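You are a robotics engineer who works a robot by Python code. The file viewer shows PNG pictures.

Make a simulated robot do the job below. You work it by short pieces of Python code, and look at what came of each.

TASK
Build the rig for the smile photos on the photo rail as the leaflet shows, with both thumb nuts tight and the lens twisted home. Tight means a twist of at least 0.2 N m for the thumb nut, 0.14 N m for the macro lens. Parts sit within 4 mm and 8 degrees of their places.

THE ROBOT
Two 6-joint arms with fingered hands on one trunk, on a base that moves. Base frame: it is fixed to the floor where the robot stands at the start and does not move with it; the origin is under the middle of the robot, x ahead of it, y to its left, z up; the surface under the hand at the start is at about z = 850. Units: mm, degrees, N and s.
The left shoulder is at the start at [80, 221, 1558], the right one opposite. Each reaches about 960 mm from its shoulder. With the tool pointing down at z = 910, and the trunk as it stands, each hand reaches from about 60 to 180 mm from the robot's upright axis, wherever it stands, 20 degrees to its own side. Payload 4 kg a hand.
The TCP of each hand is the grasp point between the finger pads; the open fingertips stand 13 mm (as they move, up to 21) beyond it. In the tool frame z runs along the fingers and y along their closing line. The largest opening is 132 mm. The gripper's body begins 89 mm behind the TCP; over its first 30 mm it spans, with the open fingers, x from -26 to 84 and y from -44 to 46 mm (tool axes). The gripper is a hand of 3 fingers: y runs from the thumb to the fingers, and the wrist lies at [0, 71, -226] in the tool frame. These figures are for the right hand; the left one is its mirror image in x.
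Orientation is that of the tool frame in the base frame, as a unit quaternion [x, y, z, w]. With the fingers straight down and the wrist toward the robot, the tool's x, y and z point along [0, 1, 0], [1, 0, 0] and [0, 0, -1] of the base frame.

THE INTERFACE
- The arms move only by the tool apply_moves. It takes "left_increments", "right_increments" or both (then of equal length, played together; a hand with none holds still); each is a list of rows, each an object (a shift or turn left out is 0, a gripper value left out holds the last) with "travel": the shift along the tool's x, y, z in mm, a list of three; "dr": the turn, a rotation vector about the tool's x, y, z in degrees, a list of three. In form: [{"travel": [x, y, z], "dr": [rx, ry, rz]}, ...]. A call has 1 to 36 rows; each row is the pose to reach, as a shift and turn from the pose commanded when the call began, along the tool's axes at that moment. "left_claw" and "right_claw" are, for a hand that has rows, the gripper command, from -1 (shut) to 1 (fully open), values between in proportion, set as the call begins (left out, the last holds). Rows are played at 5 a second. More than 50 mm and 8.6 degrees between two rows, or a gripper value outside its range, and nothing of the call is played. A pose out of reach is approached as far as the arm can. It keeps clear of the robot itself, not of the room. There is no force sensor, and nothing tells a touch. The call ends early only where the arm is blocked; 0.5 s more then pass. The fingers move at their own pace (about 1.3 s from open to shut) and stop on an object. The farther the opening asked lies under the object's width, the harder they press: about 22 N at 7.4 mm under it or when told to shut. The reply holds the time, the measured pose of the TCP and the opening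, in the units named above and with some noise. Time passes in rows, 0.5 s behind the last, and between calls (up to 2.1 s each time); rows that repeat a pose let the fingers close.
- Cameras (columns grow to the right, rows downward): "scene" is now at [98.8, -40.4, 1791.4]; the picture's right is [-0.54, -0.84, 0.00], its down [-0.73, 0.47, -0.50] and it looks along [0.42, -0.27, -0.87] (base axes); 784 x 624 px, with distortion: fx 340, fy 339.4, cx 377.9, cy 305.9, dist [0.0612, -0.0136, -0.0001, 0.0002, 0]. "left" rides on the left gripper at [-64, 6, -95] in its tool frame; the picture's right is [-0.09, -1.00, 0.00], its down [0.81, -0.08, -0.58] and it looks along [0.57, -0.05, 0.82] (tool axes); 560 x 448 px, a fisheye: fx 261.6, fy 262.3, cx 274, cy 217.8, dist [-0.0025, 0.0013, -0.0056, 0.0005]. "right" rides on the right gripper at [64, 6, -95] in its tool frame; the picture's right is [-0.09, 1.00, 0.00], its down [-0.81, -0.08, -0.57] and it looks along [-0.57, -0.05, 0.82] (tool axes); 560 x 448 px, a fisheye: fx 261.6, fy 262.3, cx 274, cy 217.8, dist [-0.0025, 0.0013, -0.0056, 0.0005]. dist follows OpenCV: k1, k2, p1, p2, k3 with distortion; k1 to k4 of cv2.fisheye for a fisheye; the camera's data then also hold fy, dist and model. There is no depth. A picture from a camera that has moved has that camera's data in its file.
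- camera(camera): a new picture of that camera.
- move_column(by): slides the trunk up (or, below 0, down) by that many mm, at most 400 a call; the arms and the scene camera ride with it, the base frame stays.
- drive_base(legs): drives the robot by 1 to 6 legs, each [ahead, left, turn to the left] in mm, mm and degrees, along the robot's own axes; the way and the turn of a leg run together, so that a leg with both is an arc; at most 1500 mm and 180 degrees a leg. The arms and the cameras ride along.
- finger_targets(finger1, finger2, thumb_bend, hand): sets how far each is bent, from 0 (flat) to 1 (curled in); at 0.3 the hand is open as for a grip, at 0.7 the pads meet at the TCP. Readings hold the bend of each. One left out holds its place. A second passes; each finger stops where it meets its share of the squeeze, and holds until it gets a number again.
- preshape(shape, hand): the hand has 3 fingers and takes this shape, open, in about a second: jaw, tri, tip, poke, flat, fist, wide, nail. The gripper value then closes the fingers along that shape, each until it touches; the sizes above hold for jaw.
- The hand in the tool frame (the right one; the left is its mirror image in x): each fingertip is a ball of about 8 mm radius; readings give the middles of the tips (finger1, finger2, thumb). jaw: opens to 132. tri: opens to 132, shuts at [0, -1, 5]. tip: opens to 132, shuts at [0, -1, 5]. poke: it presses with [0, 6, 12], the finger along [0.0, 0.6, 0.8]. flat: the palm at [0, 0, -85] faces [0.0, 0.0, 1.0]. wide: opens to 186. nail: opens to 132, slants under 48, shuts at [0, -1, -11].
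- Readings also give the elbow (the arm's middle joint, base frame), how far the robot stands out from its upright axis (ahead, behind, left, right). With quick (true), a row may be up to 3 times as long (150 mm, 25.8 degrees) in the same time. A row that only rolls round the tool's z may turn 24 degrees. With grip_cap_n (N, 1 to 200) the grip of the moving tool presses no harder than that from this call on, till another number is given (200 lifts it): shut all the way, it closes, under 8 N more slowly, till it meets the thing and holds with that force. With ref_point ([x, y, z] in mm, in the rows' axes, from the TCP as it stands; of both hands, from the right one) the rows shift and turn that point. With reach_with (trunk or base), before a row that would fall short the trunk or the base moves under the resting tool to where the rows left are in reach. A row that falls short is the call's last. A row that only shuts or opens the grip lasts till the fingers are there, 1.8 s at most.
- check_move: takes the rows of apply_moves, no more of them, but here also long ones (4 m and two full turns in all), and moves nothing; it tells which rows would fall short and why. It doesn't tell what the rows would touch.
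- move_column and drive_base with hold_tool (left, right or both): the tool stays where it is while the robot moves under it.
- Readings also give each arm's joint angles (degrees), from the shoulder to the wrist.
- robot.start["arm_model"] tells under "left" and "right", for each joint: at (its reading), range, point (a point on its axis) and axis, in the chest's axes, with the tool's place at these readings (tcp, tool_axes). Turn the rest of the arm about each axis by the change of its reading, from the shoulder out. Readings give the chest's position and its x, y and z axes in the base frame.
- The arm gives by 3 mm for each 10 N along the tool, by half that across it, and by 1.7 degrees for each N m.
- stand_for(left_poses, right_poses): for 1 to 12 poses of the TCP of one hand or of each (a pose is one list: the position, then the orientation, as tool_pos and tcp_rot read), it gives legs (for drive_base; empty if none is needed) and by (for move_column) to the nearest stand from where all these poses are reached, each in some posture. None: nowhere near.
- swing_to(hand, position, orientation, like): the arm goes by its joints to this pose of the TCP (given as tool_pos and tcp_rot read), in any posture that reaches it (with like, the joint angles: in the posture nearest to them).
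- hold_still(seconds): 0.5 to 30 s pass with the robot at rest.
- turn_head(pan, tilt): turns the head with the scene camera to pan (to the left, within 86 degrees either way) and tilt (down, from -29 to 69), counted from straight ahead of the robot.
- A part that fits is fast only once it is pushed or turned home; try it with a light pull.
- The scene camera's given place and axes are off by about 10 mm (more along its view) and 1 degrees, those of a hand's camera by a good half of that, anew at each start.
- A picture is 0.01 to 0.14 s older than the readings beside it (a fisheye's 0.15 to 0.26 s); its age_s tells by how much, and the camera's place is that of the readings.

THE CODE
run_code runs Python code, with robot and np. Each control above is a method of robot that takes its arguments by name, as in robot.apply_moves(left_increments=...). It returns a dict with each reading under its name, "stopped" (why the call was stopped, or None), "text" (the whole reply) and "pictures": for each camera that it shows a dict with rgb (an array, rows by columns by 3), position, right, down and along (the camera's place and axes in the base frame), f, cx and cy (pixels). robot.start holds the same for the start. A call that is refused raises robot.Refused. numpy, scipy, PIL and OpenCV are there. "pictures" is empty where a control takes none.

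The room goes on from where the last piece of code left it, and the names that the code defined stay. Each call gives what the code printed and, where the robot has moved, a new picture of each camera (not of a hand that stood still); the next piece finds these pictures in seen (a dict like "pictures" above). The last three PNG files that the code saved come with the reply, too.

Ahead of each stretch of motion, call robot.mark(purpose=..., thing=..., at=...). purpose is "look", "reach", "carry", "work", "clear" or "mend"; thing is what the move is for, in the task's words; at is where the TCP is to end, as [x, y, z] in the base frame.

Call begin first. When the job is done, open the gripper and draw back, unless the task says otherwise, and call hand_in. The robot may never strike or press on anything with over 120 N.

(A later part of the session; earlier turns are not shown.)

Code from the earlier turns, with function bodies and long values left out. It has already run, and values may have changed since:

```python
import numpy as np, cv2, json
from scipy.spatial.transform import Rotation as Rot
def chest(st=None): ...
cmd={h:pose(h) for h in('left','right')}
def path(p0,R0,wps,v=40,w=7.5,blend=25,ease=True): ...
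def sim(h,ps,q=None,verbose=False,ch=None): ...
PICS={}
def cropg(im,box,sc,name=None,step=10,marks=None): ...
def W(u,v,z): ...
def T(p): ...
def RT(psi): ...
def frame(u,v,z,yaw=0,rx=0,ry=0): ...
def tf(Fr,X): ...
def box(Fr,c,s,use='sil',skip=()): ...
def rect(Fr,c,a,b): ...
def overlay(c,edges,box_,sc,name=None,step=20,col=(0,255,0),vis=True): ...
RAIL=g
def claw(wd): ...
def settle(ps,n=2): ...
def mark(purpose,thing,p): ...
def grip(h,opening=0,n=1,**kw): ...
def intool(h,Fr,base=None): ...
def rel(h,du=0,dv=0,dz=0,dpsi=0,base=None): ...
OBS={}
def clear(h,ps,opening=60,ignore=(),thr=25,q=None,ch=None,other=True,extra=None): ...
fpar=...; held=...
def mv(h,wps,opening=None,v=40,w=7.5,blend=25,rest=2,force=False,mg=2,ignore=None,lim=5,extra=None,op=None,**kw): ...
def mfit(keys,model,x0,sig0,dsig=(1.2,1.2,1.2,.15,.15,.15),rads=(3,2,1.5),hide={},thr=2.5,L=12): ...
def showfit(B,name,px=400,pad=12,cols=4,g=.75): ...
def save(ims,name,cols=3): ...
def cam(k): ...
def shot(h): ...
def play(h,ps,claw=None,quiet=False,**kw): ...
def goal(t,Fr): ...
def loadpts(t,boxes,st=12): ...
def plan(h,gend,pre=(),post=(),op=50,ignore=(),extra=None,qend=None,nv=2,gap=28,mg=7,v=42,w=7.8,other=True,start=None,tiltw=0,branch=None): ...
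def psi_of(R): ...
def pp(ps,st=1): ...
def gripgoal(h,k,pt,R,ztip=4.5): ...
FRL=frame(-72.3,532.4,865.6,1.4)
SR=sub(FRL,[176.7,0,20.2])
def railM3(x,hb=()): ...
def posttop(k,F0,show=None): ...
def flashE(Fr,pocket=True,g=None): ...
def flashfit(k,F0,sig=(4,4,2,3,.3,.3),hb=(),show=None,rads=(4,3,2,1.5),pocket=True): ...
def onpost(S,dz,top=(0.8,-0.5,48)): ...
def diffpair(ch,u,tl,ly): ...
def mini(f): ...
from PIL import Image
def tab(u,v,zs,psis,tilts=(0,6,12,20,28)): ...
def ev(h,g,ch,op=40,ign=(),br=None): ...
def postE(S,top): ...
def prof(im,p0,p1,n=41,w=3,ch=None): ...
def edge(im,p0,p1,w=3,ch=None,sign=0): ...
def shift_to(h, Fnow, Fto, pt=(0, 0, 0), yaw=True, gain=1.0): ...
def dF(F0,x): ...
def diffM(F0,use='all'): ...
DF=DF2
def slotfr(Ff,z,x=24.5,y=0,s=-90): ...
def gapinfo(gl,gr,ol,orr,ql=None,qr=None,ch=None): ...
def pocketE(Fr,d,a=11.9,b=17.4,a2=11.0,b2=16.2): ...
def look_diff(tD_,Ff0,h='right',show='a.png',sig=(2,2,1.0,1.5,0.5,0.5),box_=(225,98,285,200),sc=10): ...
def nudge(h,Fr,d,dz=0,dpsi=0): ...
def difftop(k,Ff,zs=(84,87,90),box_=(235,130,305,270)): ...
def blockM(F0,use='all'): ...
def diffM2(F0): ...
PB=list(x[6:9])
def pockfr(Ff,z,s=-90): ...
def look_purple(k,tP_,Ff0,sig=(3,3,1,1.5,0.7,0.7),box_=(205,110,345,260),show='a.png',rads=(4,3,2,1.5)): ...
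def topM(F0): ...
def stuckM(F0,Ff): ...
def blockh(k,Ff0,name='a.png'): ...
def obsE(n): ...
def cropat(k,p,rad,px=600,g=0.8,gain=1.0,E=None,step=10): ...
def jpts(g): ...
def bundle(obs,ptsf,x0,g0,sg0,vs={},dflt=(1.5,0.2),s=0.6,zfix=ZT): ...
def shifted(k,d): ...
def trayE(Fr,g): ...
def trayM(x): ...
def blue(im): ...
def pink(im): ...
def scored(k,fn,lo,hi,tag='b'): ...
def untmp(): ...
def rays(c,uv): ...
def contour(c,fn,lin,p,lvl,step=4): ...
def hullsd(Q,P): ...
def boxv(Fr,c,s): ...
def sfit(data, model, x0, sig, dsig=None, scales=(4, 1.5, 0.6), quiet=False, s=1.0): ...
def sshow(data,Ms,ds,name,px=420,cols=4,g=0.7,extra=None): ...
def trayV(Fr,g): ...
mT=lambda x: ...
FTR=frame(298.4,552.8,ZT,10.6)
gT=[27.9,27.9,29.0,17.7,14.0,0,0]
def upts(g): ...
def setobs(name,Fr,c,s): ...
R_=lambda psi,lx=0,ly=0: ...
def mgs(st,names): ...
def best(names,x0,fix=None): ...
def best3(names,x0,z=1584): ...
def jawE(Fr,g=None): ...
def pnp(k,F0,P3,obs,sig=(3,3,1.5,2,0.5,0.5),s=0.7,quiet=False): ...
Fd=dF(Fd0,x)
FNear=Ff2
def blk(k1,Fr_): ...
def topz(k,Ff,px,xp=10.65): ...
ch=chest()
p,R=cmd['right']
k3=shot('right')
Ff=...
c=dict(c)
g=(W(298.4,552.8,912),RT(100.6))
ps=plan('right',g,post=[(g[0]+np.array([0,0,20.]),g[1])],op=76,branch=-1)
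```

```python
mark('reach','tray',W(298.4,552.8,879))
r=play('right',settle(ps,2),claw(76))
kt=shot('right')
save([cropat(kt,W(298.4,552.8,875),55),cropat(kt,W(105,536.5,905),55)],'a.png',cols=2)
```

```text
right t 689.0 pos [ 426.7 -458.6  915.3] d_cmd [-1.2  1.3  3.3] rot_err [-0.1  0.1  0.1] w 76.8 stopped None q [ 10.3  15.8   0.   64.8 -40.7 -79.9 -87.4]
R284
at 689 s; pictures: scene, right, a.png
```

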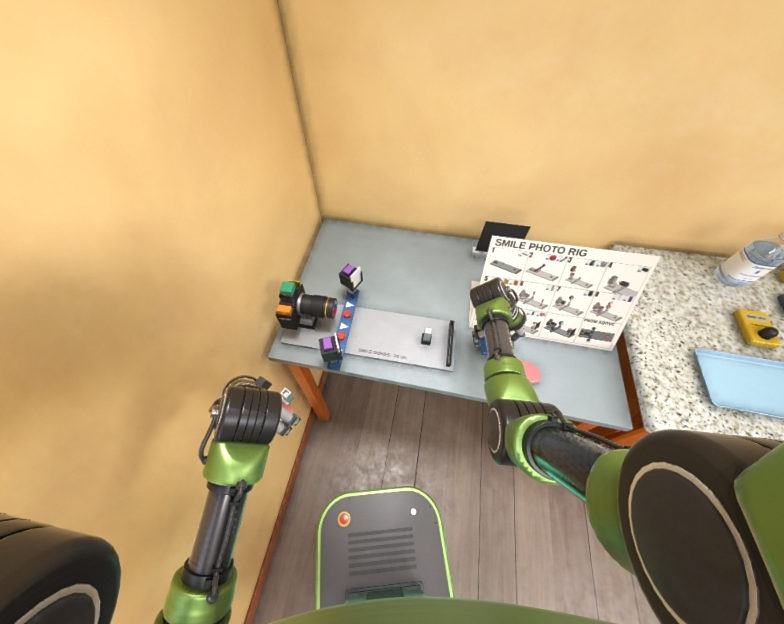

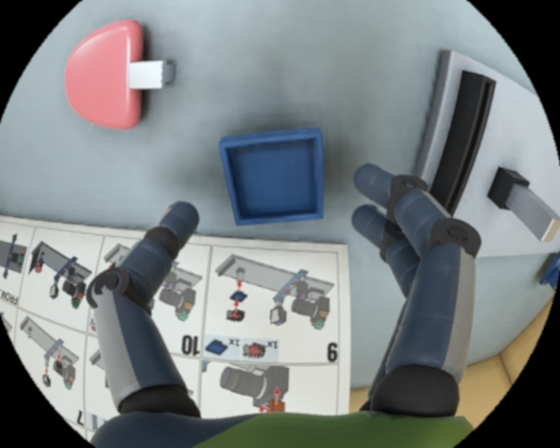

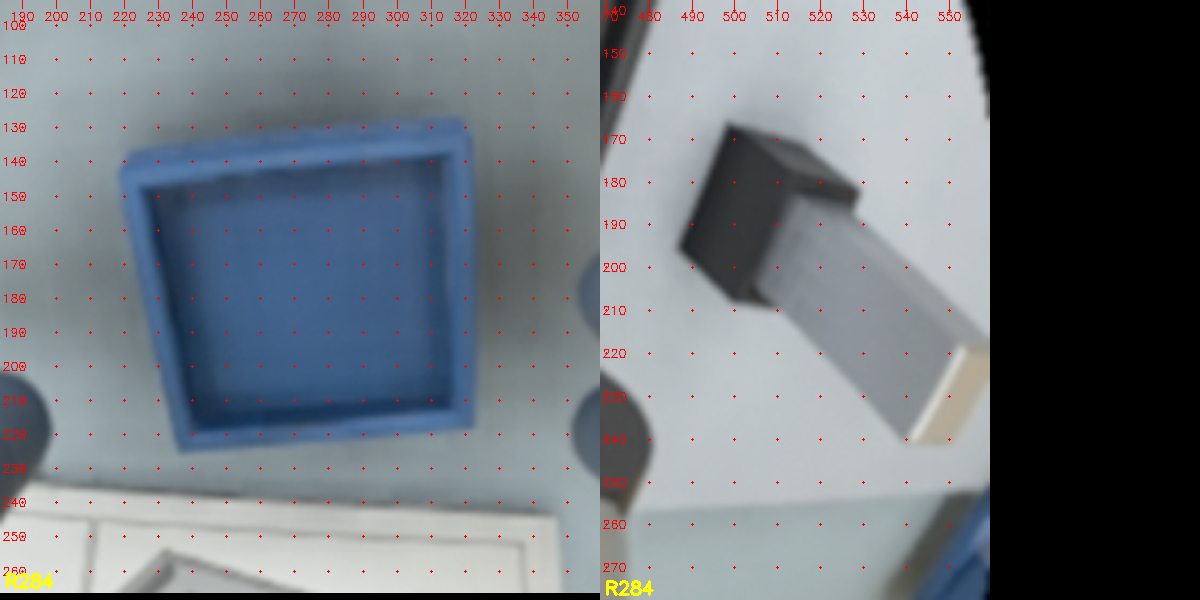

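```python
c=cam(kt)
im=Image.fromarray(c['rgb']).rotate(180)
W_,H_=560,448
a=im.crop((W_-345,H_-375,W_-195,H_-235)).resize((900,840),Image.LANCZOS)
b=im.crop((W_-210,H_-365,W_-60,H_-225)).resize((900,840),Image.LANCZOS)
save([a,b],'b.png',cols=2)
print(mini(diffM)); print(mini(mfit)[:3000]); print(mini(box)); print(mini(rect)); print(mini(edge))
```

```text
Traceback (most recent call last):
  File "code486", line 6, in <module>
    save([a,b],'b.png',cols=2)
    ~~~~^^^^^^^^^^^^^^^^^^^^^^
  File "code128", line 14, in save
    H=max(i.shape[0] for i in ims);Wd=max(i.shape[1] for i in ims);ims=[np.pad(i,((0,H-i.shape[0]),(0,Wd-i.shape[1]),(0,0))) for i in ims];cols=min(cols,len(ims))
  File "code128", line 14, in <genexpr>
    H=max(i.shape[0] for i in ims);Wd=max(i.shape[1] for i in ims);ims=[np.pad(i,((0,H-i.shape[0]),(0,Wd-i.shape[1]),(0,0))) for i in ims];cols=min(cols,len(ims))
          ^^^^^^^
AttributeError: 'Image' object has no attribute 'shape'. Did you mean: 'save'?
at 689 s; pictures: none, as the robot has not moved
```

```python
save([np.array(a),np.array(b)],'b.png',cols=2)
print(mini(diffM)); print(mini(mfit)[:2500]); print(mini(box)); print(mini(rect)); print(mini(edge))
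print(diffM(Fd)(np.array([0]*6+list(DF),float))[0][:2])
```

```text
F0 use t2 <fn> →m; m RET ;
np .array x0 float (2) →x0; len x0 (1) →n; keys k l0 FOR →k; maskout cam k (1) hide .get k () (2) (2) J →k; →cs; model x0 (1) →E, Bx; cs c l0 FOR →c; Vis c, E Bx, L (4) J →c; →V; len dsig (1) →nd; V cs model n nd t5 <fn> →build; np .r_ x0 np .zeros nd len keys (1) * (1) t2 [] →X0; np .r_ sig0 np .tile dsig len keys (1) (2) t2 [] →S; efit X0 build S X0 t2 <fn> rads, thr ('rads', 'thr') (5) →x, sd; build x (1) →B; print 'x' x None n .round 2 (1) (2) print 'sd' sd None n .round 2 (1) (2) nd J print 'view shifts' enumerate keys (1) i k m0 FOR →i; →k, k; T x n nd i * + n nd i * + 3 + (1) .round 1 (1) .tolist (0) J →k; →i; (2) x None n B t2 RET ; →k; →c; →k; →i;
l0 →out; np .array c float (2) →c; np .array s float (2) 2 / →hs; np .eye 3 (1) →I; enumerate BE (1) FOR →i; →a, s1; →s2; a 1 + 3 % a 2 + 3 % →b2, b1; c, I b1 [] hs, b1 [] * s1 * + I, b2 [] hs, b2 [] * s2 * + →m; b1 2 == J s1 0 < J b2 2 == J s2 0 < →isbot, b1; 2 == J s1 0 > J b2 2 == J s2 0 > →istop; 'bot' skip J isbot J 'top' skip J istop J 'vert' skip J a 2 bool(==) J J out .append tf Fr, m I, a [] hs, a [] * - (2) tf Fr, m I, a [] hs, a [] * + (2) Fr 1 [] I, b1 [] @ s1 * Fr 1 [] I, b2 [] @ s2 * use t5 (1) J out RET ;
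poly Fr ((-1, -1), (1, -1), (1, 1), (-1, 1)) sx sy l0 FOR →sx, sy; c 0 [] sx, a * 2 / + c 1 [] sy, b * 2 / + c 2 [] l3 J →sy; →sx; (2) RET ; →sy; →sx;
prof im, p0 p1 81 w, ch (6) →P, v; np .gradient v (1) →g; np .argmax sign 0 bool(==) J np .abs g (1) J sign, g * (1) →i, P; i [] RET ;
[(array([458.1,  -2.4, 947.3]), array([412.2,  -8.9, 947.7]), array([-0.1,  1. , -0. ]), array([-0., -0., -1.]), 'all'), (array([ 458.6,   -1.8, 1012.6]), array([ 412.8,   -8.3, 1013.1]), array([-0.1,  1. , -0. ]), array([0., 0., 1.]), 'all')]
at 689 s; pictures: b.png
```

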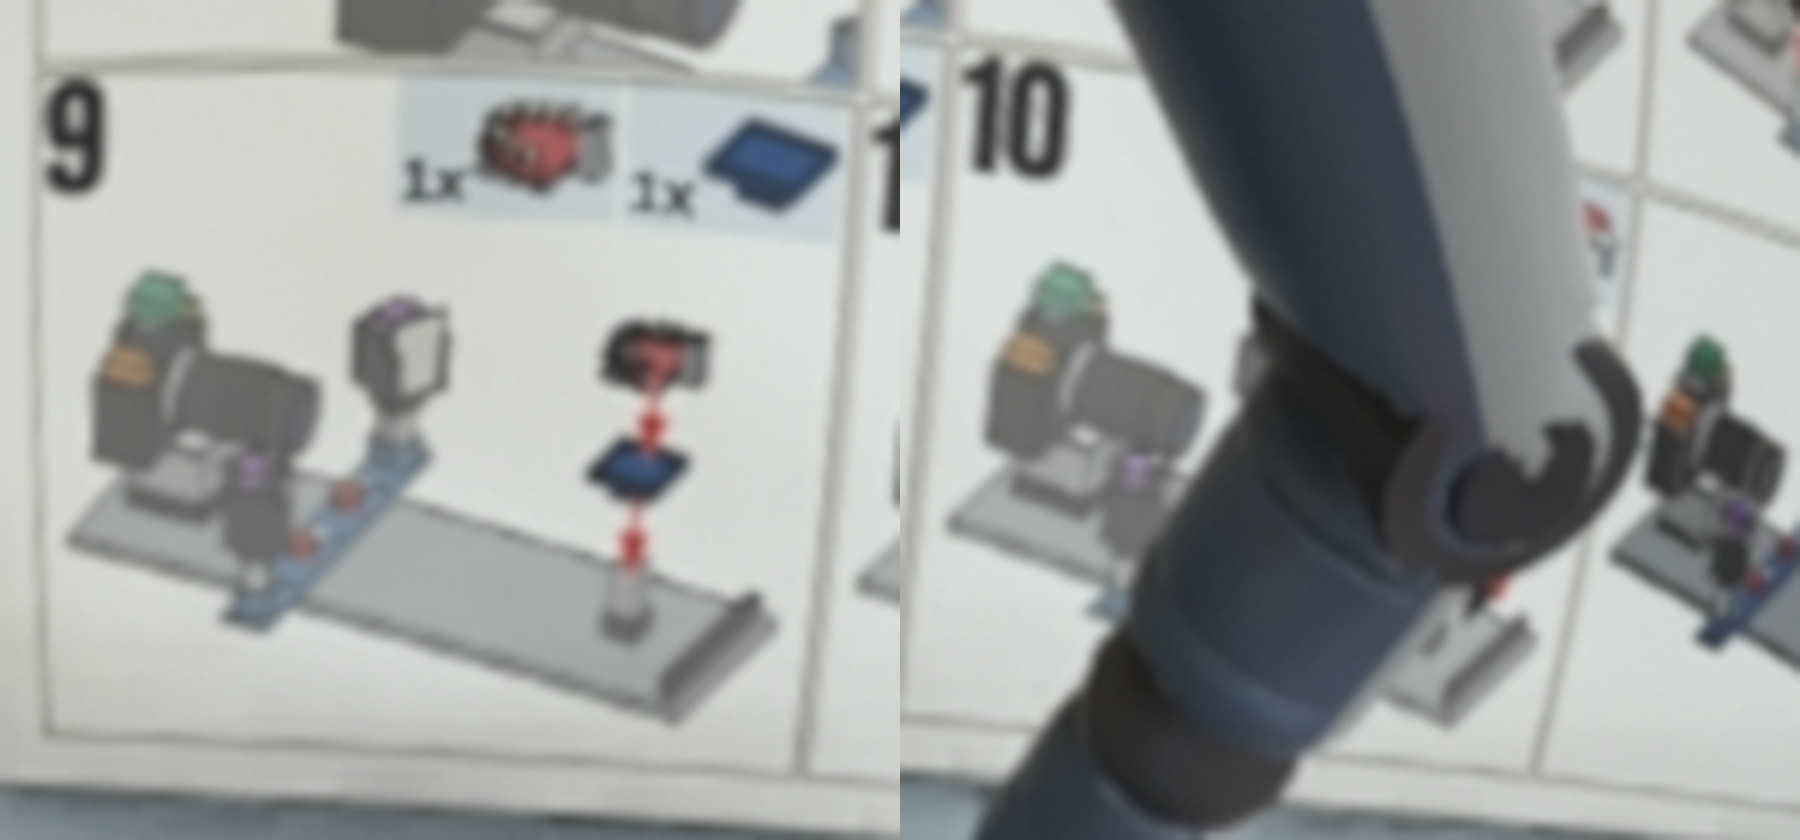

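```python
def trayM(F0,hb=(),inner=True):
    def m(x):
        Fr=dF(F0,x); a,zt,zb,ai=x[6:10]
        E=box(Fr,(0,0,(zt+zb)/2),(a,a,zt-zb),'sil')
        if inner: E=E+rect(Fr,(0,0,zt),ai,ai)
        return E,list(hb)
    return m
def trayfit(k,F0,sig=(3,3,1.5,2,.5,.5),show='a.png',rads=(4,3,2,1.5),inner=True,g=None,hb=()):
    x,B=mfit([k],trayM(F0,hb,inner),[0]*6+list(g or GT),tuple(sig)+(.01,.01,.01,.01),dsig=(),rads=rads,L=7)
    Fr=dF(F0,x); t=intool(PICS[k]['h'],Fr,PICS[k]['base'])
    print('pose',fpar(Fr),'in hand',t[0].round(2),t[1].round(3).tolist())
    if show: showfit(B,show,700)
    return Fr,t
GT=[55.8,29,17.7,49.5]
x,B=mfit([kt],trayM(FTR),[0]*6+GT,(3,3,1.5,2,.5,.5,.3,.01,1,1.5),dsig=(),rads=(5,3,2,1.5),L=7)
F=dF(FTR,x); print(fpar(F)); showfit(B,'a.png',700)
```

```text
n,med px [(232, 0.26)]
x [-1.4 -0.8  0.8  0.3  1.3  0.5 56.  29.  20.4 48.1]
sd [0.1 0.4 0.7 0.1 0.2 0.3 0.3 0.  0.4 0.2]
[297.1 551.8 852.6  10.9   1.3   0.5]
at 689 s; pictures: a.png
```

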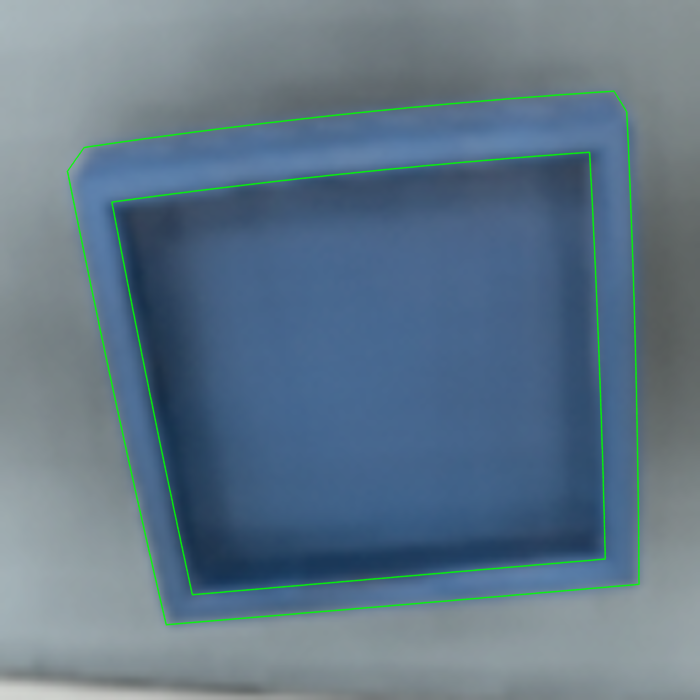

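```python
GT=[55.9,29,19.5,48.2]
F,t=trayfit(kt,FTR,sig=(3,3,1.5,2,.3,.3),show=None)
Rg=RT(fpar(F)[3]+90)
g=gripgoal('right',kt,tf(F,np.array([0,0,24.0])),Rg)
print(T(g[0]))
mv('right',[g],v=20,ignore=('tray',))
k=shot('right')
F,t=trayfit(k,F,sig=(3,3,2,2,.3,.3)); print(t[0]+t[1]@np.array([0,0,24.]))
```

```text
n,med px [(232, 0.29)]
x [-1.3 -0.9  0.8  0.2  0.8  0.2 55.9 29.  19.5 48.2]
sd [0.1 0.1 0.2 0.1 0.2 0.2 0.  0.  0.  0. ]
pose [297.3 551.6 852.6  10.8   0.8   0.2] in hand [-0.7  0.2 62.2] [[-0.002, -1.0, 0.015], [-1.0, 0.002, -0.004], [0.004, -0.015, -1.0]]
[298.3 553.  878.3]
right rows 4 margin 36.6 err 0.0 near {('table', 'fin'): (14, 3)} qend [ 10.  20.   0.  53. -42. -73. -82.]
right t 690.2 T [297.6 551.7 878.2] d [-0.6 -1.4 -0.1] w 76.8 mg 36.6
R285
n,med px [(270, 0.24)]
x [ 1.3 -0.5 -2.5  0.  -0.2  0.1 55.9 29.  19.5 48.2]
sd [0.1 0.1 0.1 0.1 0.1 0.2 0.  0.  0.  0. ]
pose [298.6 551.4 850.1  10.8   0.5   0.3] in hand [ 0.2 -0.4 27.9] [[-0.001, -1.0, 0.006], [-1.0, 0.001, -0.007], [0.007, -0.006, -1.0]]
[ 0.4 -0.6  3.9]
at 690 s; pictures: scene, right, a.png
```

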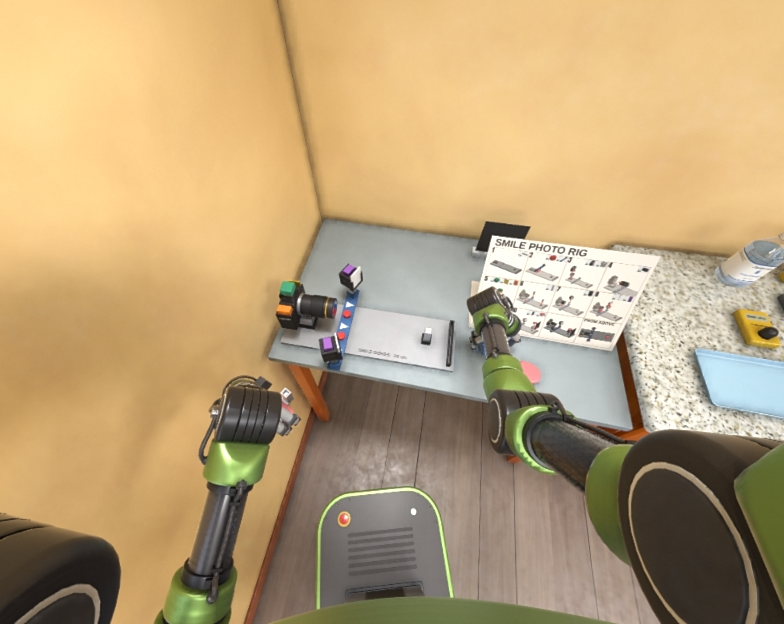

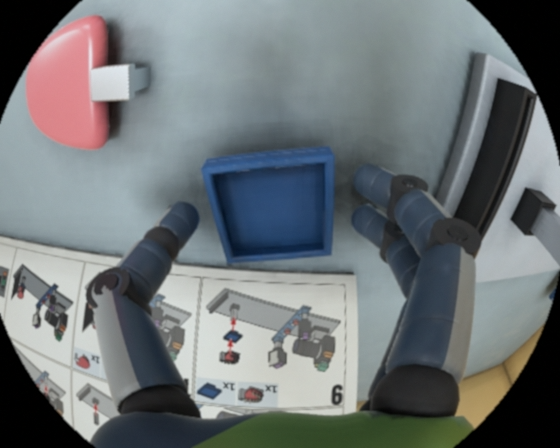

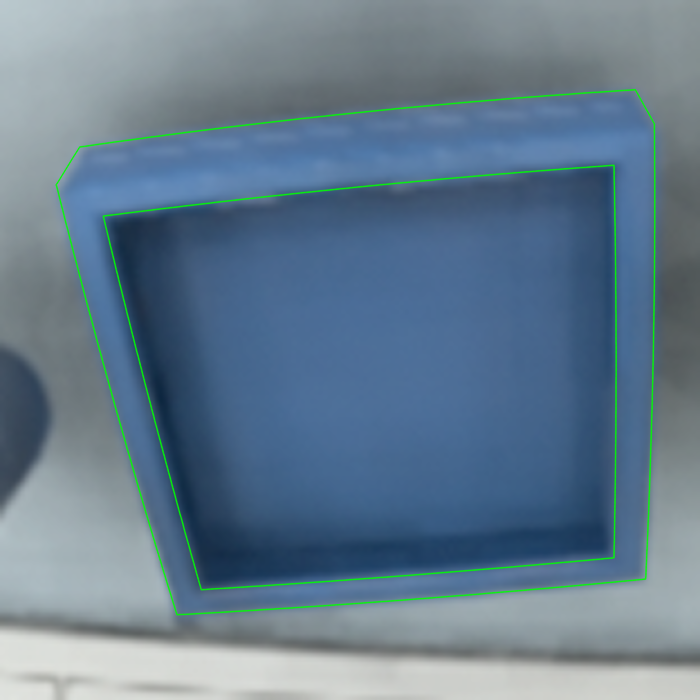

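```python
grip('right',0,1,grip_cap_n=16)
k=shot('right')
F,tT=trayfit(k,F,sig=(2,2,1,2,1.5,1.5))
OBS.pop('tray',None)
ldT=loadpts(tT,[((0,0,23.5),(56,56,11)),((0,0,9),(28,28,18))])
print(mini(onpost)); print(mini(posttop)); print(mini(postE))
```

```text
right t 691.8 pos [ 427.1 -458.9  878.1] d_cmd [-1.1  0.9 -0.2] rot_err [-0.1 -0.3 -0. ] w 52.5 stopped None q [ 10.4  18.2   0.   55.  -41.9 -74.  -82.1]
   T [297.7 551.7 878.1] tips [[11.7, 34.3, 4.7], [-11.6, 33.6, 5.0], [0.4, -34.6, 3.3]]
R286
n,med px [(208, 0.32)]
x [-0.2  0.2  0.9  0.1  0.   0.1 55.9 29.  19.5 48.2]
sd [0.1 0.1 0.1 0.1 0.2 0.3 0.  0.  0.  0. ]
pose [298.4 551.6 851.1  10.9   0.6   0.4] in hand [ 0.  -0.1 26.8] [[-0.001, -1.0, 0.006], [-1.0, 0.001, -0.009], [0.009, -0.006, -1.0]]
frame l0 T tf S np .array top 0 [] FL 'cx' [] - top 1 [] top 2 [] dz + l3 (1) (2) (1) fpar S (1) 3 [] (6) (0) RET ;
F0 t1 <fn> →m; mfit k l1 m np .zeros 6 (1) (1, 1, 2, 1.5, 1.5, 1.5) () (4, 3, 2, 1.5) 7 ('dsig', 'rads', 'L') (7) →x, B; show J showfit B, show 500 (3) F0 0 [] F0 1 [] x None 3 @ + F0 1 [] Rot .from_rotvec np .radians x l0 (4, 5, 3) [] (1) (1) .as_matrix (0) @ t2 RET ;
box S, top 0 [] top 1 [] top 2 [] 2 / l3 20 20 top 2 [] l3 'all' (4) RET ;
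at 692 s; pictures: scene, right, a.png
```

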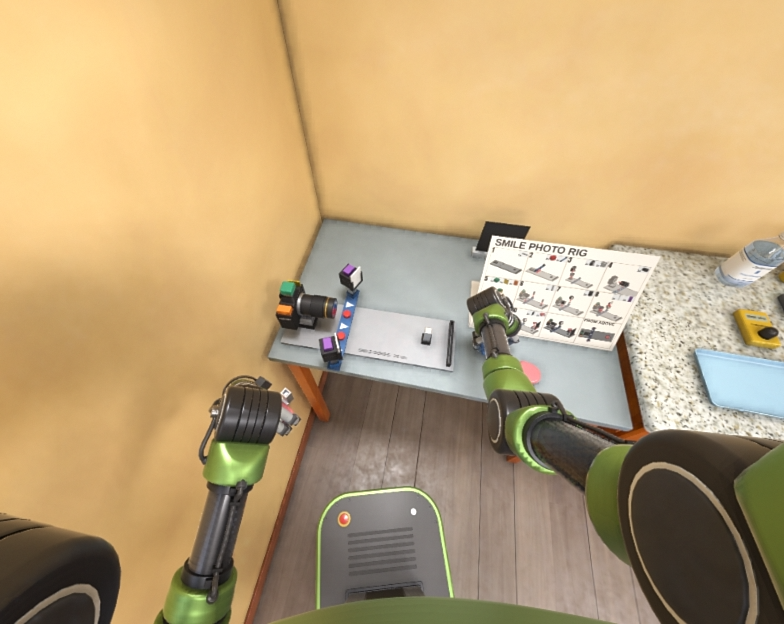

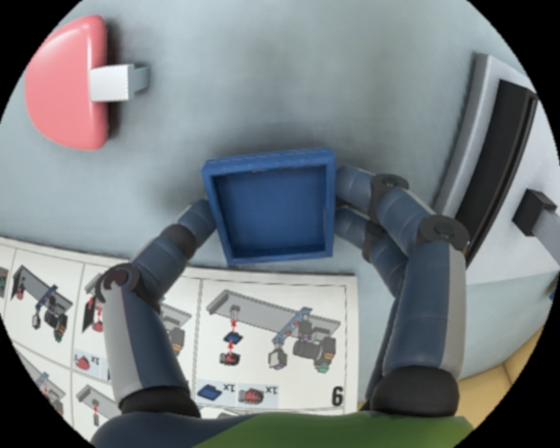

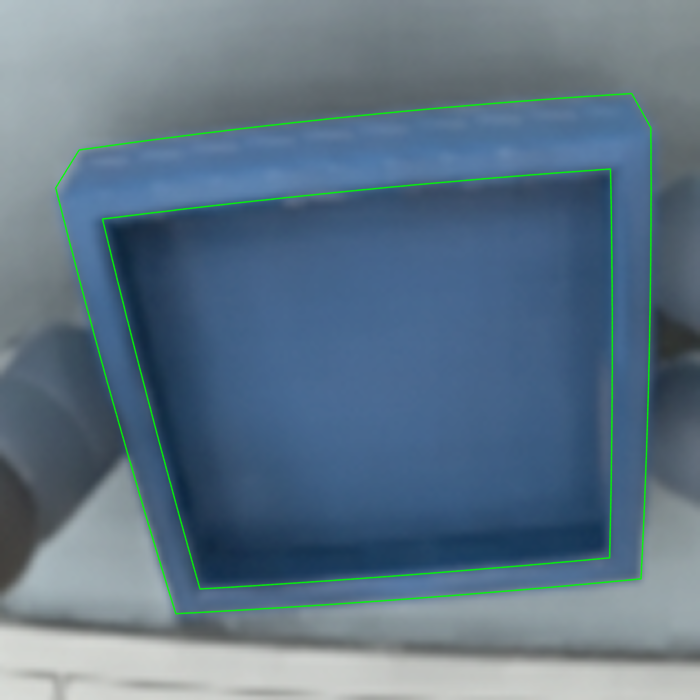

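```python
Fh=frame(104.3-0.7,536.7+27,933+25,1.4)
g=goal(tT,Fh); print(T(g[0]),psi_of(g[1]))
p,R=cmd['right']
wps=[rel('right',0,0,50),((g[0]+W(75,0,0)-W(0,0,0)+np.array([0,0,-3.])),g[1]),g]
ps=path(p,R,wps,v=38,blend=45)
pp(ps); clear('right',ps,56,extra=ldT)
```

```text
[103.3 563.9 984.8] 91.3
0 [298. 553. 889.] [ 0.  0. -1.] 100.8
1 [296. 553. 918.] [ 0.  0. -1.] 100.8
2 [274. 555. 939.] [ 0. -0. -1.] 98.9
3 [243. 558. 953.] [ 0. -0. -1.] 96.4
4 [211. 561. 967.] [ 0. -0. -1.] 93.9
5 [178. 563. 978.] [ 0. -0. -1.] 91.4
6 [144. 564. 983.] [ 0. -0. -1.] 91.3
7 [114. 564. 984.] [ 0. -0. -1.] 91.3
8 [103. 564. 985.] [ 0. -0. -1.] 91.3
right rows 9 margin 12.7 err 0.0 near {('table', 'fin'): (25, 0), ('table', 'load'): (11, 0)} qend [ -10.   30.    0.   55.  -37. -102.  -67.]
at 692 s; pictures: none, as the robot has not moved
```

```python
mark('carry','tray',W(104.3,536.7,945))
r=play('right',settle(ps,3))
k=shot('right')
F,tT=trayfit(k,held(k,tT),sig=(1,1,1,1.5,1.5,1.5),show=None)
c=cam(k)
save([cropg(c['rgb'],(220,80,330,190),8),overlay(c,postE(SR,(0,0,46.5))+box(SR,(0,0,-10),(28,28,20),'all'),(220,80,330,190),8,step=10)],'a.png',cols=2)
```

```text
right t 694.4 pos [ 500.5 -277.5  982.2] d_cmd [-0.5  1.1 -2.6] rot_err [-0.1  0.   0.4] w 52.1 stopped None q [ -10.4   28.4    0.    57.1  -36.9 -102.7  -67.5]
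R287
n,med px [(204, 0.3)]
x [-0.5  0.7  0.4  0.3  0.6 -0.6 55.9 29.  19.5 48.2]
sd [0.1 0.1 0.1 0.1 0.2 0.2 0.  0.  0.  0. ]
pose [102.3 563.1 955.6   1.9   0.6  -0.7] in hand [-0.6  0.4 26.4] [[-0.006, -1.0, 0.017], [-1.0, 0.006, 0.002], [-0.002, -0.017, -1.0]]
at 694 s; pictures: scene, right, a.png
```

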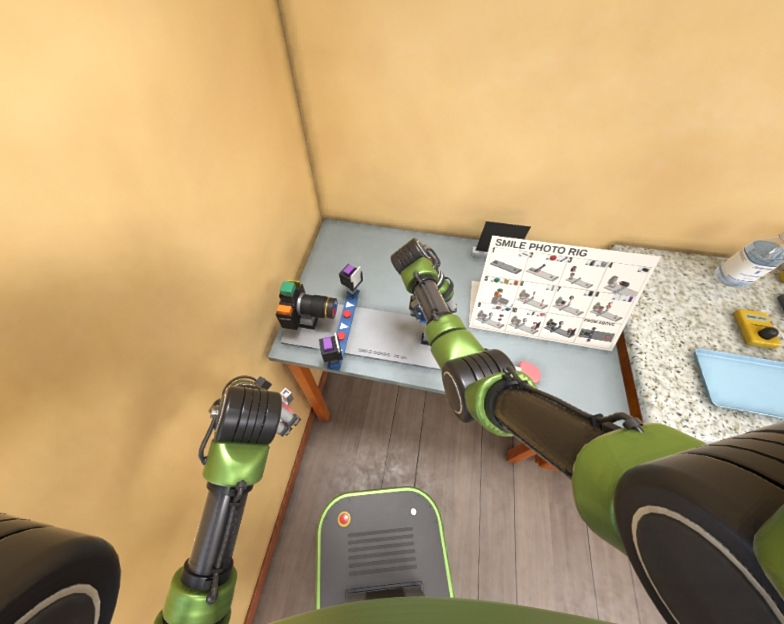

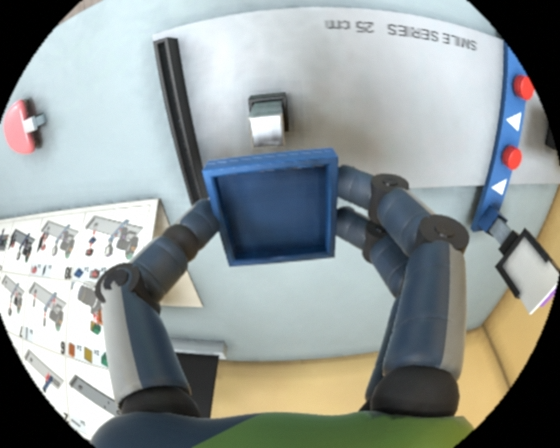

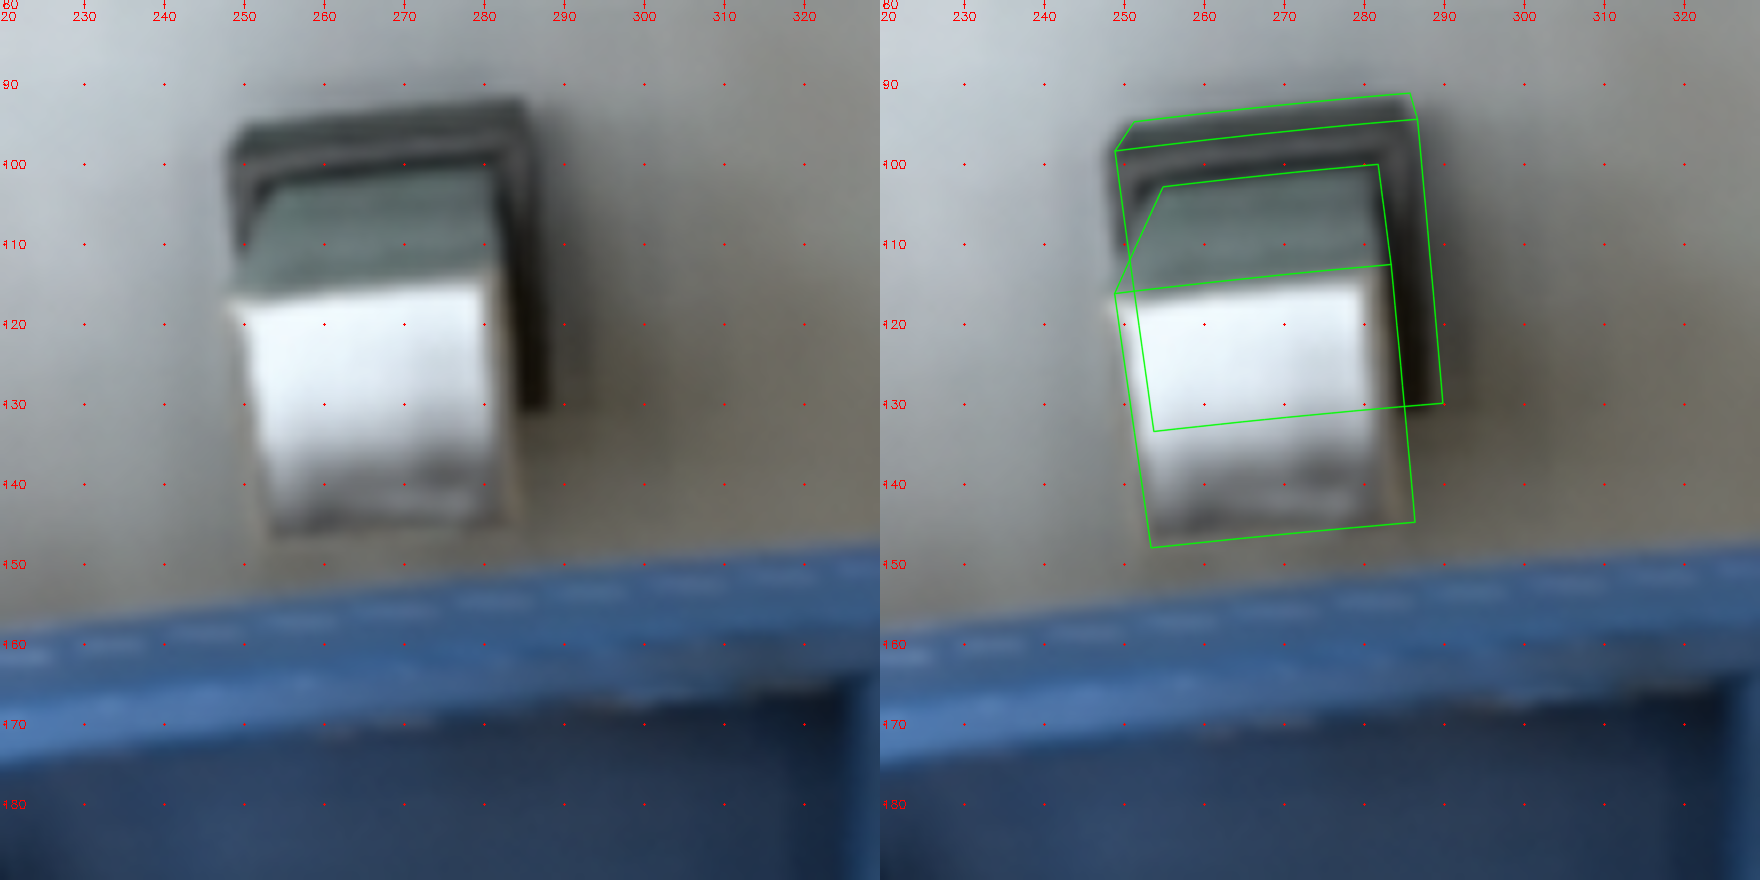

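```python
def spM(S0,hb=(),post=True):
    def m(x):
        S=dF(S0,x); 
        E=box(S,(0,0,-10),(x[8],x[8],20),'all')
        Bx=[(S,(0,0,-10),np.array([x[8]-.5,x[8]-.5,19.5]))]+list(hb)
        Pz=(S[0],S[1]@Rot.from_rotvec([-x[7]/62,x[6]/62,0]).as_matrix())
        Pf=(Pz[0]+Pz[1]@np.array([x[6]*16/62,x[7]*16/62,0]),Pz[1])
        if post: E=E+box(Pf,(0,0,x[9]/2),(20,20,x[9]),'all',skip=('bot',))
        Bx.append((Pf,(0,0,x[9]/2),np.array([19.7,19.7,x[9]-.3])))
        return E,Bx
    return m
trayB=lambda F:[(F,(0,0,23.5),np.array([57.,57,12.])),(F,(0,0,9),np.array([28.,28,18.]))]
x,B=mfit([k],spM(SR,trayB(F)),[0]*6+[0,0,28,46.5],(3,3,2,1.5,.3,.3,.5,.5,.3,1),dsig=(),rads=(3,2,1.5),L=6)
S1=dF(SR,x); xs=x.copy(); print(fpar(S1)); showfit(B,'a.png',700)
kA=k
```

```text
n,med px [(86, 0.24)]
x [ 1.1  1.1 -3.8 -0.5 -0.3 -0.1 -0.2  0.7 28.6 44.8]
sd [0.1 0.2 1.1 0.4 0.3 0.3 0.3 0.3 0.2 0.9]
[105.4 537.9 882.    0.9  -0.3  -0.1]
at 694 s; pictures: a.png
```

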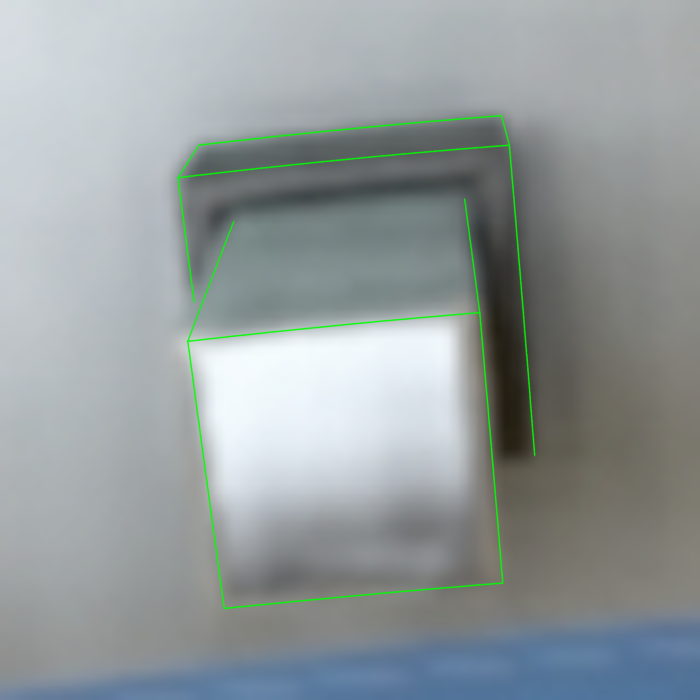

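```python
print(mini(railM3))
print(SR[0],fpar(FRL), (FRL[1].T@(SR[0]-FRL[0])).round(1))
for z in (-3,-1.5,0,1.5):
    S0=(SR[0]+np.array([0,0,z]),SR[1])
    x,B=mfit([k],spM(S0,trayB(F)),[0]*6+[0,0,28,46.5],(3,3,.01,1.5,.2,.2,.5,.5,.3,.01),dsig=(),rads=(3,2,1.5),L=6)
    S=dF(S0,x); top=tf(S,np.array([x[6],x[7],46.5])); print('   z',z,'top',T(top).round(1),'in tray',(F[1].T@(top-F[0])).round(1))
```

```text
frame x (0) →Fr; RAIL →g, g; 'L' [] 2 / g 'Wd' [] 2 / →Wd, L; poly Fr 60 Wd neg 0 l3 160 Wd neg 0 l3 L, Wd neg 0 l3 L 0 0 l3 L, Wd 0 l3 160 Wd 0 l3 60 Wd 0 l3 l7 False (3) →E; Fr, g 'up' [] 0 10.1 l3 l0 (27.6, 27.6, 20.2) t3 →Bs, Fr; g 'us' [] 0 11 l3 l0 (12.2, 147.5, 22) t3 →Bl, E; box l0 Bs 'sil' (6) (0) box l0 Bl 'sil' (6) (0) + += →E; E, Bs Bl l2 list hb (1) + t2 RET ;
[ 474.9 -270.9  885.8] [-72.3 532.4 865.6   1.4   0.    0. ] [176.7  -0.   20.2]
n,med px [(85, 0.21)]
x [ 1.1  1.  -0.  -0.4 -0.1 -0.  -0.2  0.5 28.5 46.5]
sd [0.1 0.2 0.  0.4 0.2 0.2 0.2 0.2 0.2 0. ]
   z -3 top [105.1 538.2 929.3] in tray [  1.7 -25.3 -26. ]
n,med px [(79, 0.2)]
x [ 1.   0.7 -0.  -0.3 -0.1 -0.  -0.1  0.4 28.4 46.5]
sd [0.1 0.2 0.  0.4 0.2 0.2 0.2 0.2 0.2 0. ]
   z -1.5 top [105.2 537.9 930.8] in tray [  1.8 -25.6 -24.5]
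n,med px [(73, 0.15)]
x [ 1.   0.5 -0.  -0.3 -0.1 -0.  -0.   0.3 28.3 46.5]
sd [0.1 0.2 0.  0.4 0.2 0.2 0.2 0.2 0.2 0. ]
   z 0 top [105.2 537.6 932.3] in tray [  1.9 -25.9 -23. ]
n,med px [(72, 0.14)]
x [ 0.9  0.3 -0.  -0.3 -0.1  0.   0.   0.3 28.2 46.5]
sd [0.1 0.2 0.  0.4 0.2 0.2 0.2 0.2 0.2 0. ]
   z 1.5 top [105.3 537.3 933.8] in tray [  1.9 -26.2 -21.5]
at 694 s; pictures: none, as the robot has not moved
```

```python
S0=(SR[0]+np.array([0,0,.5]),SR[1])
x,B=mfit([k],spM(S0,trayB(F)),[0]*6+[0,0,28.2,46.5],(3,3,.01,1.5,.2,.2,.5,.5,.01,.01),dsig=(),rads=(3,2,1.5),L=6)
S1=dF(S0,x); xs=x.copy()
g=nudge('right',F,(1.9,-25.6),-16.5,-0.6)
mid=nudge('right',F,(1.6,-22),-9,-0.6)
mv('right',[mid,g],v=15,rest=3,ignore=('postR',),blend=5)
def look_tray(S0,tT,show='a.png',sig=(2,2,1,0.7,.2,.2)):
    k=shot('right')
    F,t=trayfit(k,held(k,tT),sig=(1,1,1,1.5,1.5,1.5),show=None)
    def m(x):
        S=dF(S0,x)
        Fr=(S[0]-S[1]@np.array([176.7,0,20.2]),S[1])
        E,Bx=spM(S0,trayB(F))(np.r_[x,xs[6:]])
        Bl=(Fr,(RAIL['us'],0,11),(12.2,147.5,22))
        return E,Bx
    x,B=mfit([k],m,[0]*6,sig,dsig=(),rads=(3,2,1.5),L=6)
    S=dF(S0,x); top=tf(S,np.array([xs[6],xs[7],46.5]))
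    print('S',fpar(S),'post top in tray',(F[1].T@(top-F[0])).round(1),'yaw',round(fpar(S)[3]-fpar(F)[3],1))
    showfit(B,show,600)
    return k,F,t,S
k,F,tT,S2=look_tray(S1,tT)
```

```text
n,med px [(74, 0.13)]
x [ 0.9  0.4  0.  -0.3 -0.1 -0.  -0.   0.3 28.2 46.5]
sd [0.1 0.1 0.  0.4 0.2 0.2 0.2 0.2 0.  0. ]
right rows 4 margin 11.6 err 0.0 near {} qend [ -11.   25.    0.   59.  -36. -103.  -66.]
right t 695.9 T [106.4 534.6 967.9] d [ 0.4 -3.7 -0.4] w 52.1 mg 11.6
R288
n,med px [(195, 0.24)]
x [ 0.1  0.1 -0.   0.1  0.3 -0.1 55.9 29.  19.5 48.2]
sd [0.1 0.1 0.1 0.1 0.2 0.2 0.  0.  0.  0. ]
pose [105.9 536.1 940.9   1.2   1.   -0.8] in hand [-0.7  0.3 26.5] [[-0.009, -1.0, 0.023], [-1.0, 0.009, 0.004], [-0.005, -0.023, -1.0]]
n,med px [(40, 0.22)]
x [-0.4 -1.9 -0.1 -0.   0.1  0. ]
sd [0.1 0.2 0.8 0.5 0.2 0.2]
S [104.9 535.3 886.2   1.1   0.1   0. ] post top in tray [-1.1 -0.6 -8.1] yaw -0.1
at 696 s; pictures: scene, right, a.png
```

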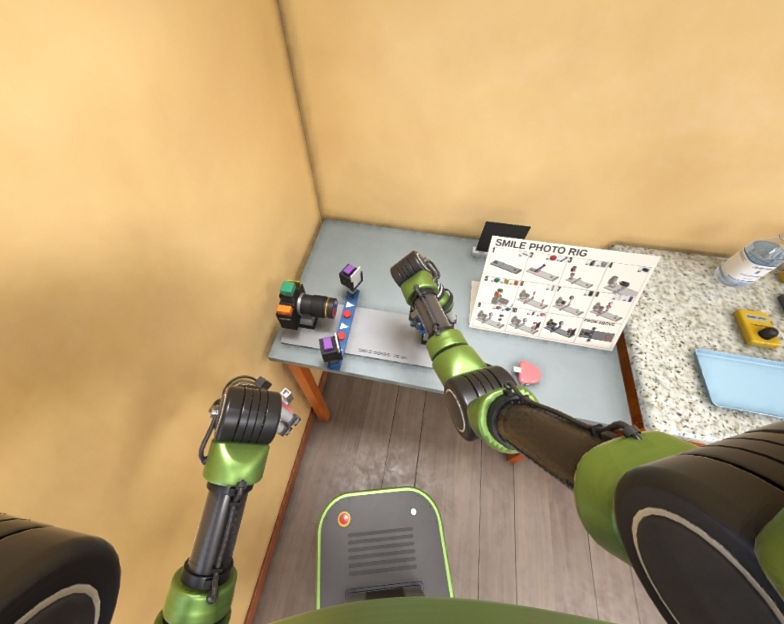

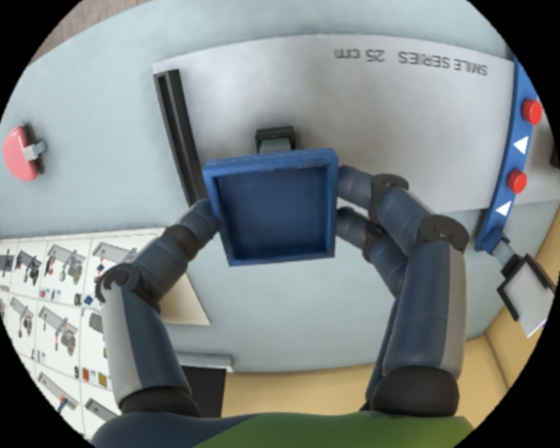

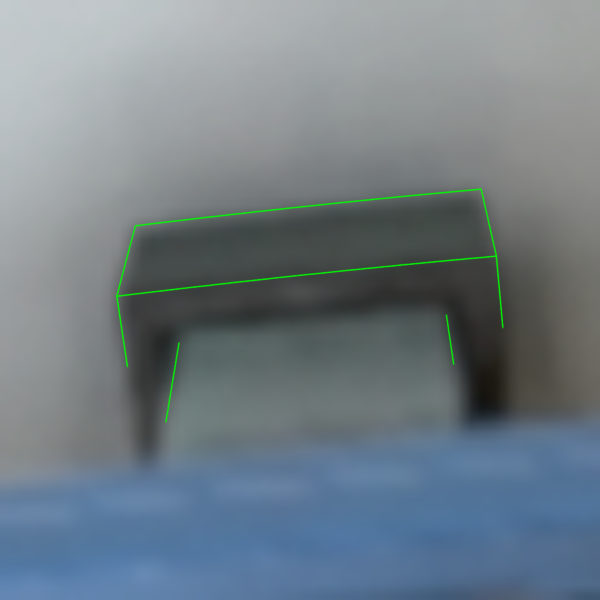

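```python
mv('right',[nudge('right',F,(-0.9,-0.2),-4),nudge('right',F,(-0.9,-0.2),-15)],v=8,rest=2,ignore=('postR',),blend=2)
k,F,tT,S2=look_tray(S2,tT)
```

```text
right rows 4 margin 12.0 err 0.0 near {} qend [ -11.   26.    0.   56.  -36. -101.  -64.]
right t 697.2 T [106.3 536.1 953.8] d [ 1.2 -2.1  0.5] w 52.1 mg 12.0
R289
n,med px [(194, 0.26)]
x [ 0.  -0.2 -0.  -0.  -0.4 -0.2 55.9 29.  19.5 48.2]
sd [0.1 0.1 0.1 0.1 0.2 0.3 0.  0.  0.  0. ]
pose [106.  537.2 928.    1.2   0.5  -1.1] in hand [-0.5  0.3 26.5] [[-0.008, -1.0, 0.016], [-1.0, 0.008, 0.008], [-0.008, -0.016, -1.0]]
n,med px [(46, 0.28)]
x [ 1.3  0.3  0.3 -0.   0.2 -0.1]
sd [0.1 0.2 0.8 0.5 0.2 0.2]
S [106.2 535.6 886.5   1.1   0.2  -0. ] post top in tray [ 0.3 -1.4  5. ] yaw -0.1
at 697 s; pictures: scene, right, a.png
```

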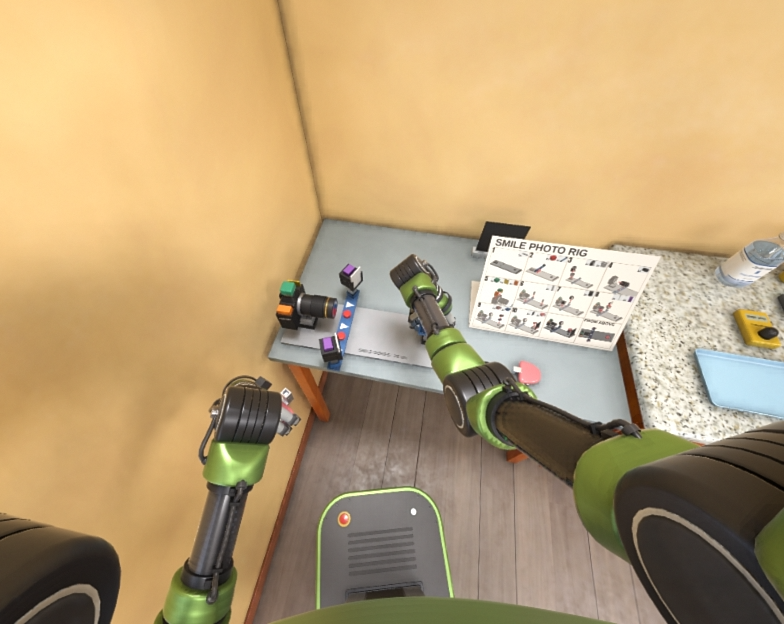

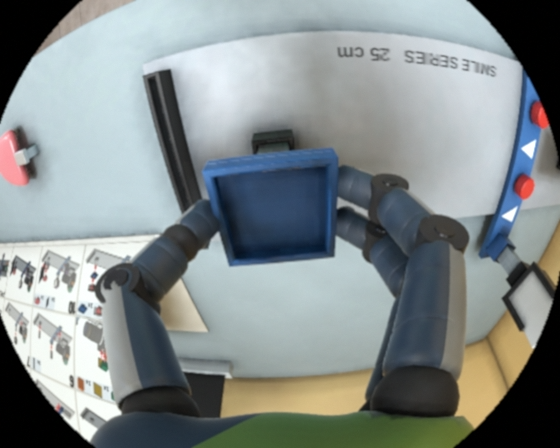

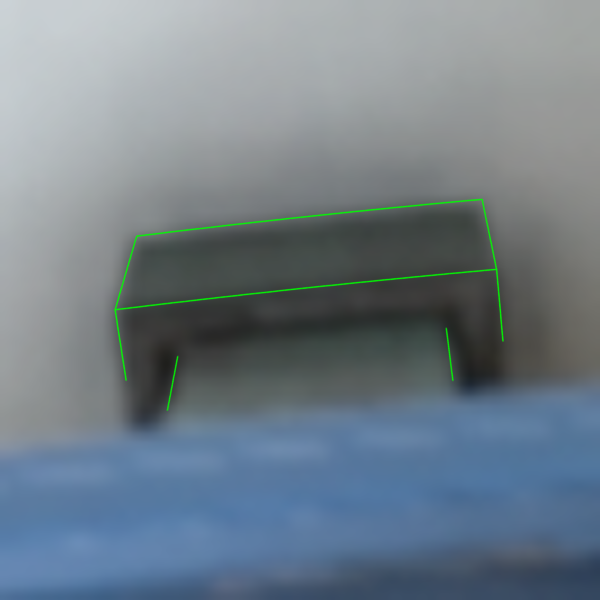

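```python
mv('right',[nudge('right',F,(0.1,-0.8),-13)],v=6,rest=2,ignore=('postR',))
k,F,tT,S2=look_tray(S2,tT)
```

```text
right rows 4 margin 14.4 err 0.0 near {} qend [-11.  27.   0.  53. -36. -99. -63.]
right t 698.5 T [104.3 535.5 942.5] d [-0.9 -1.8  2.2] w 52.1 mg 14.4
R290
n,med px [(205, 0.3)]
x [-0.1 -0.1  0.5  0.1  0.1  0.5 55.9 29.  19.5 48.2]
sd [0.1 0.1 0.1 0.1 0.2 0.3 0.  0.  0.  0. ]
pose [104.1 536.  917.1   1.2   0.6  -0.5] in hand [-0.4  0.4 26. ] [[-0.009, -1.0, 0.017], [-1.0, 0.009, -0.001], [0.001, -0.017, -1.0]]
n,med px [(33, 0.14)]
x [-1.1 -0.1 -0.  -0.1  0.1  0. ]
sd [0.2 0.3 0.9 0.5 0.2 0.2]
S [105.2 535.5 886.5   1.    0.3  -0. ] post top in tray [ 1.1 -0.3 15.9] yaw -0.2
at 699 s; pictures: scene, right, a.png
```

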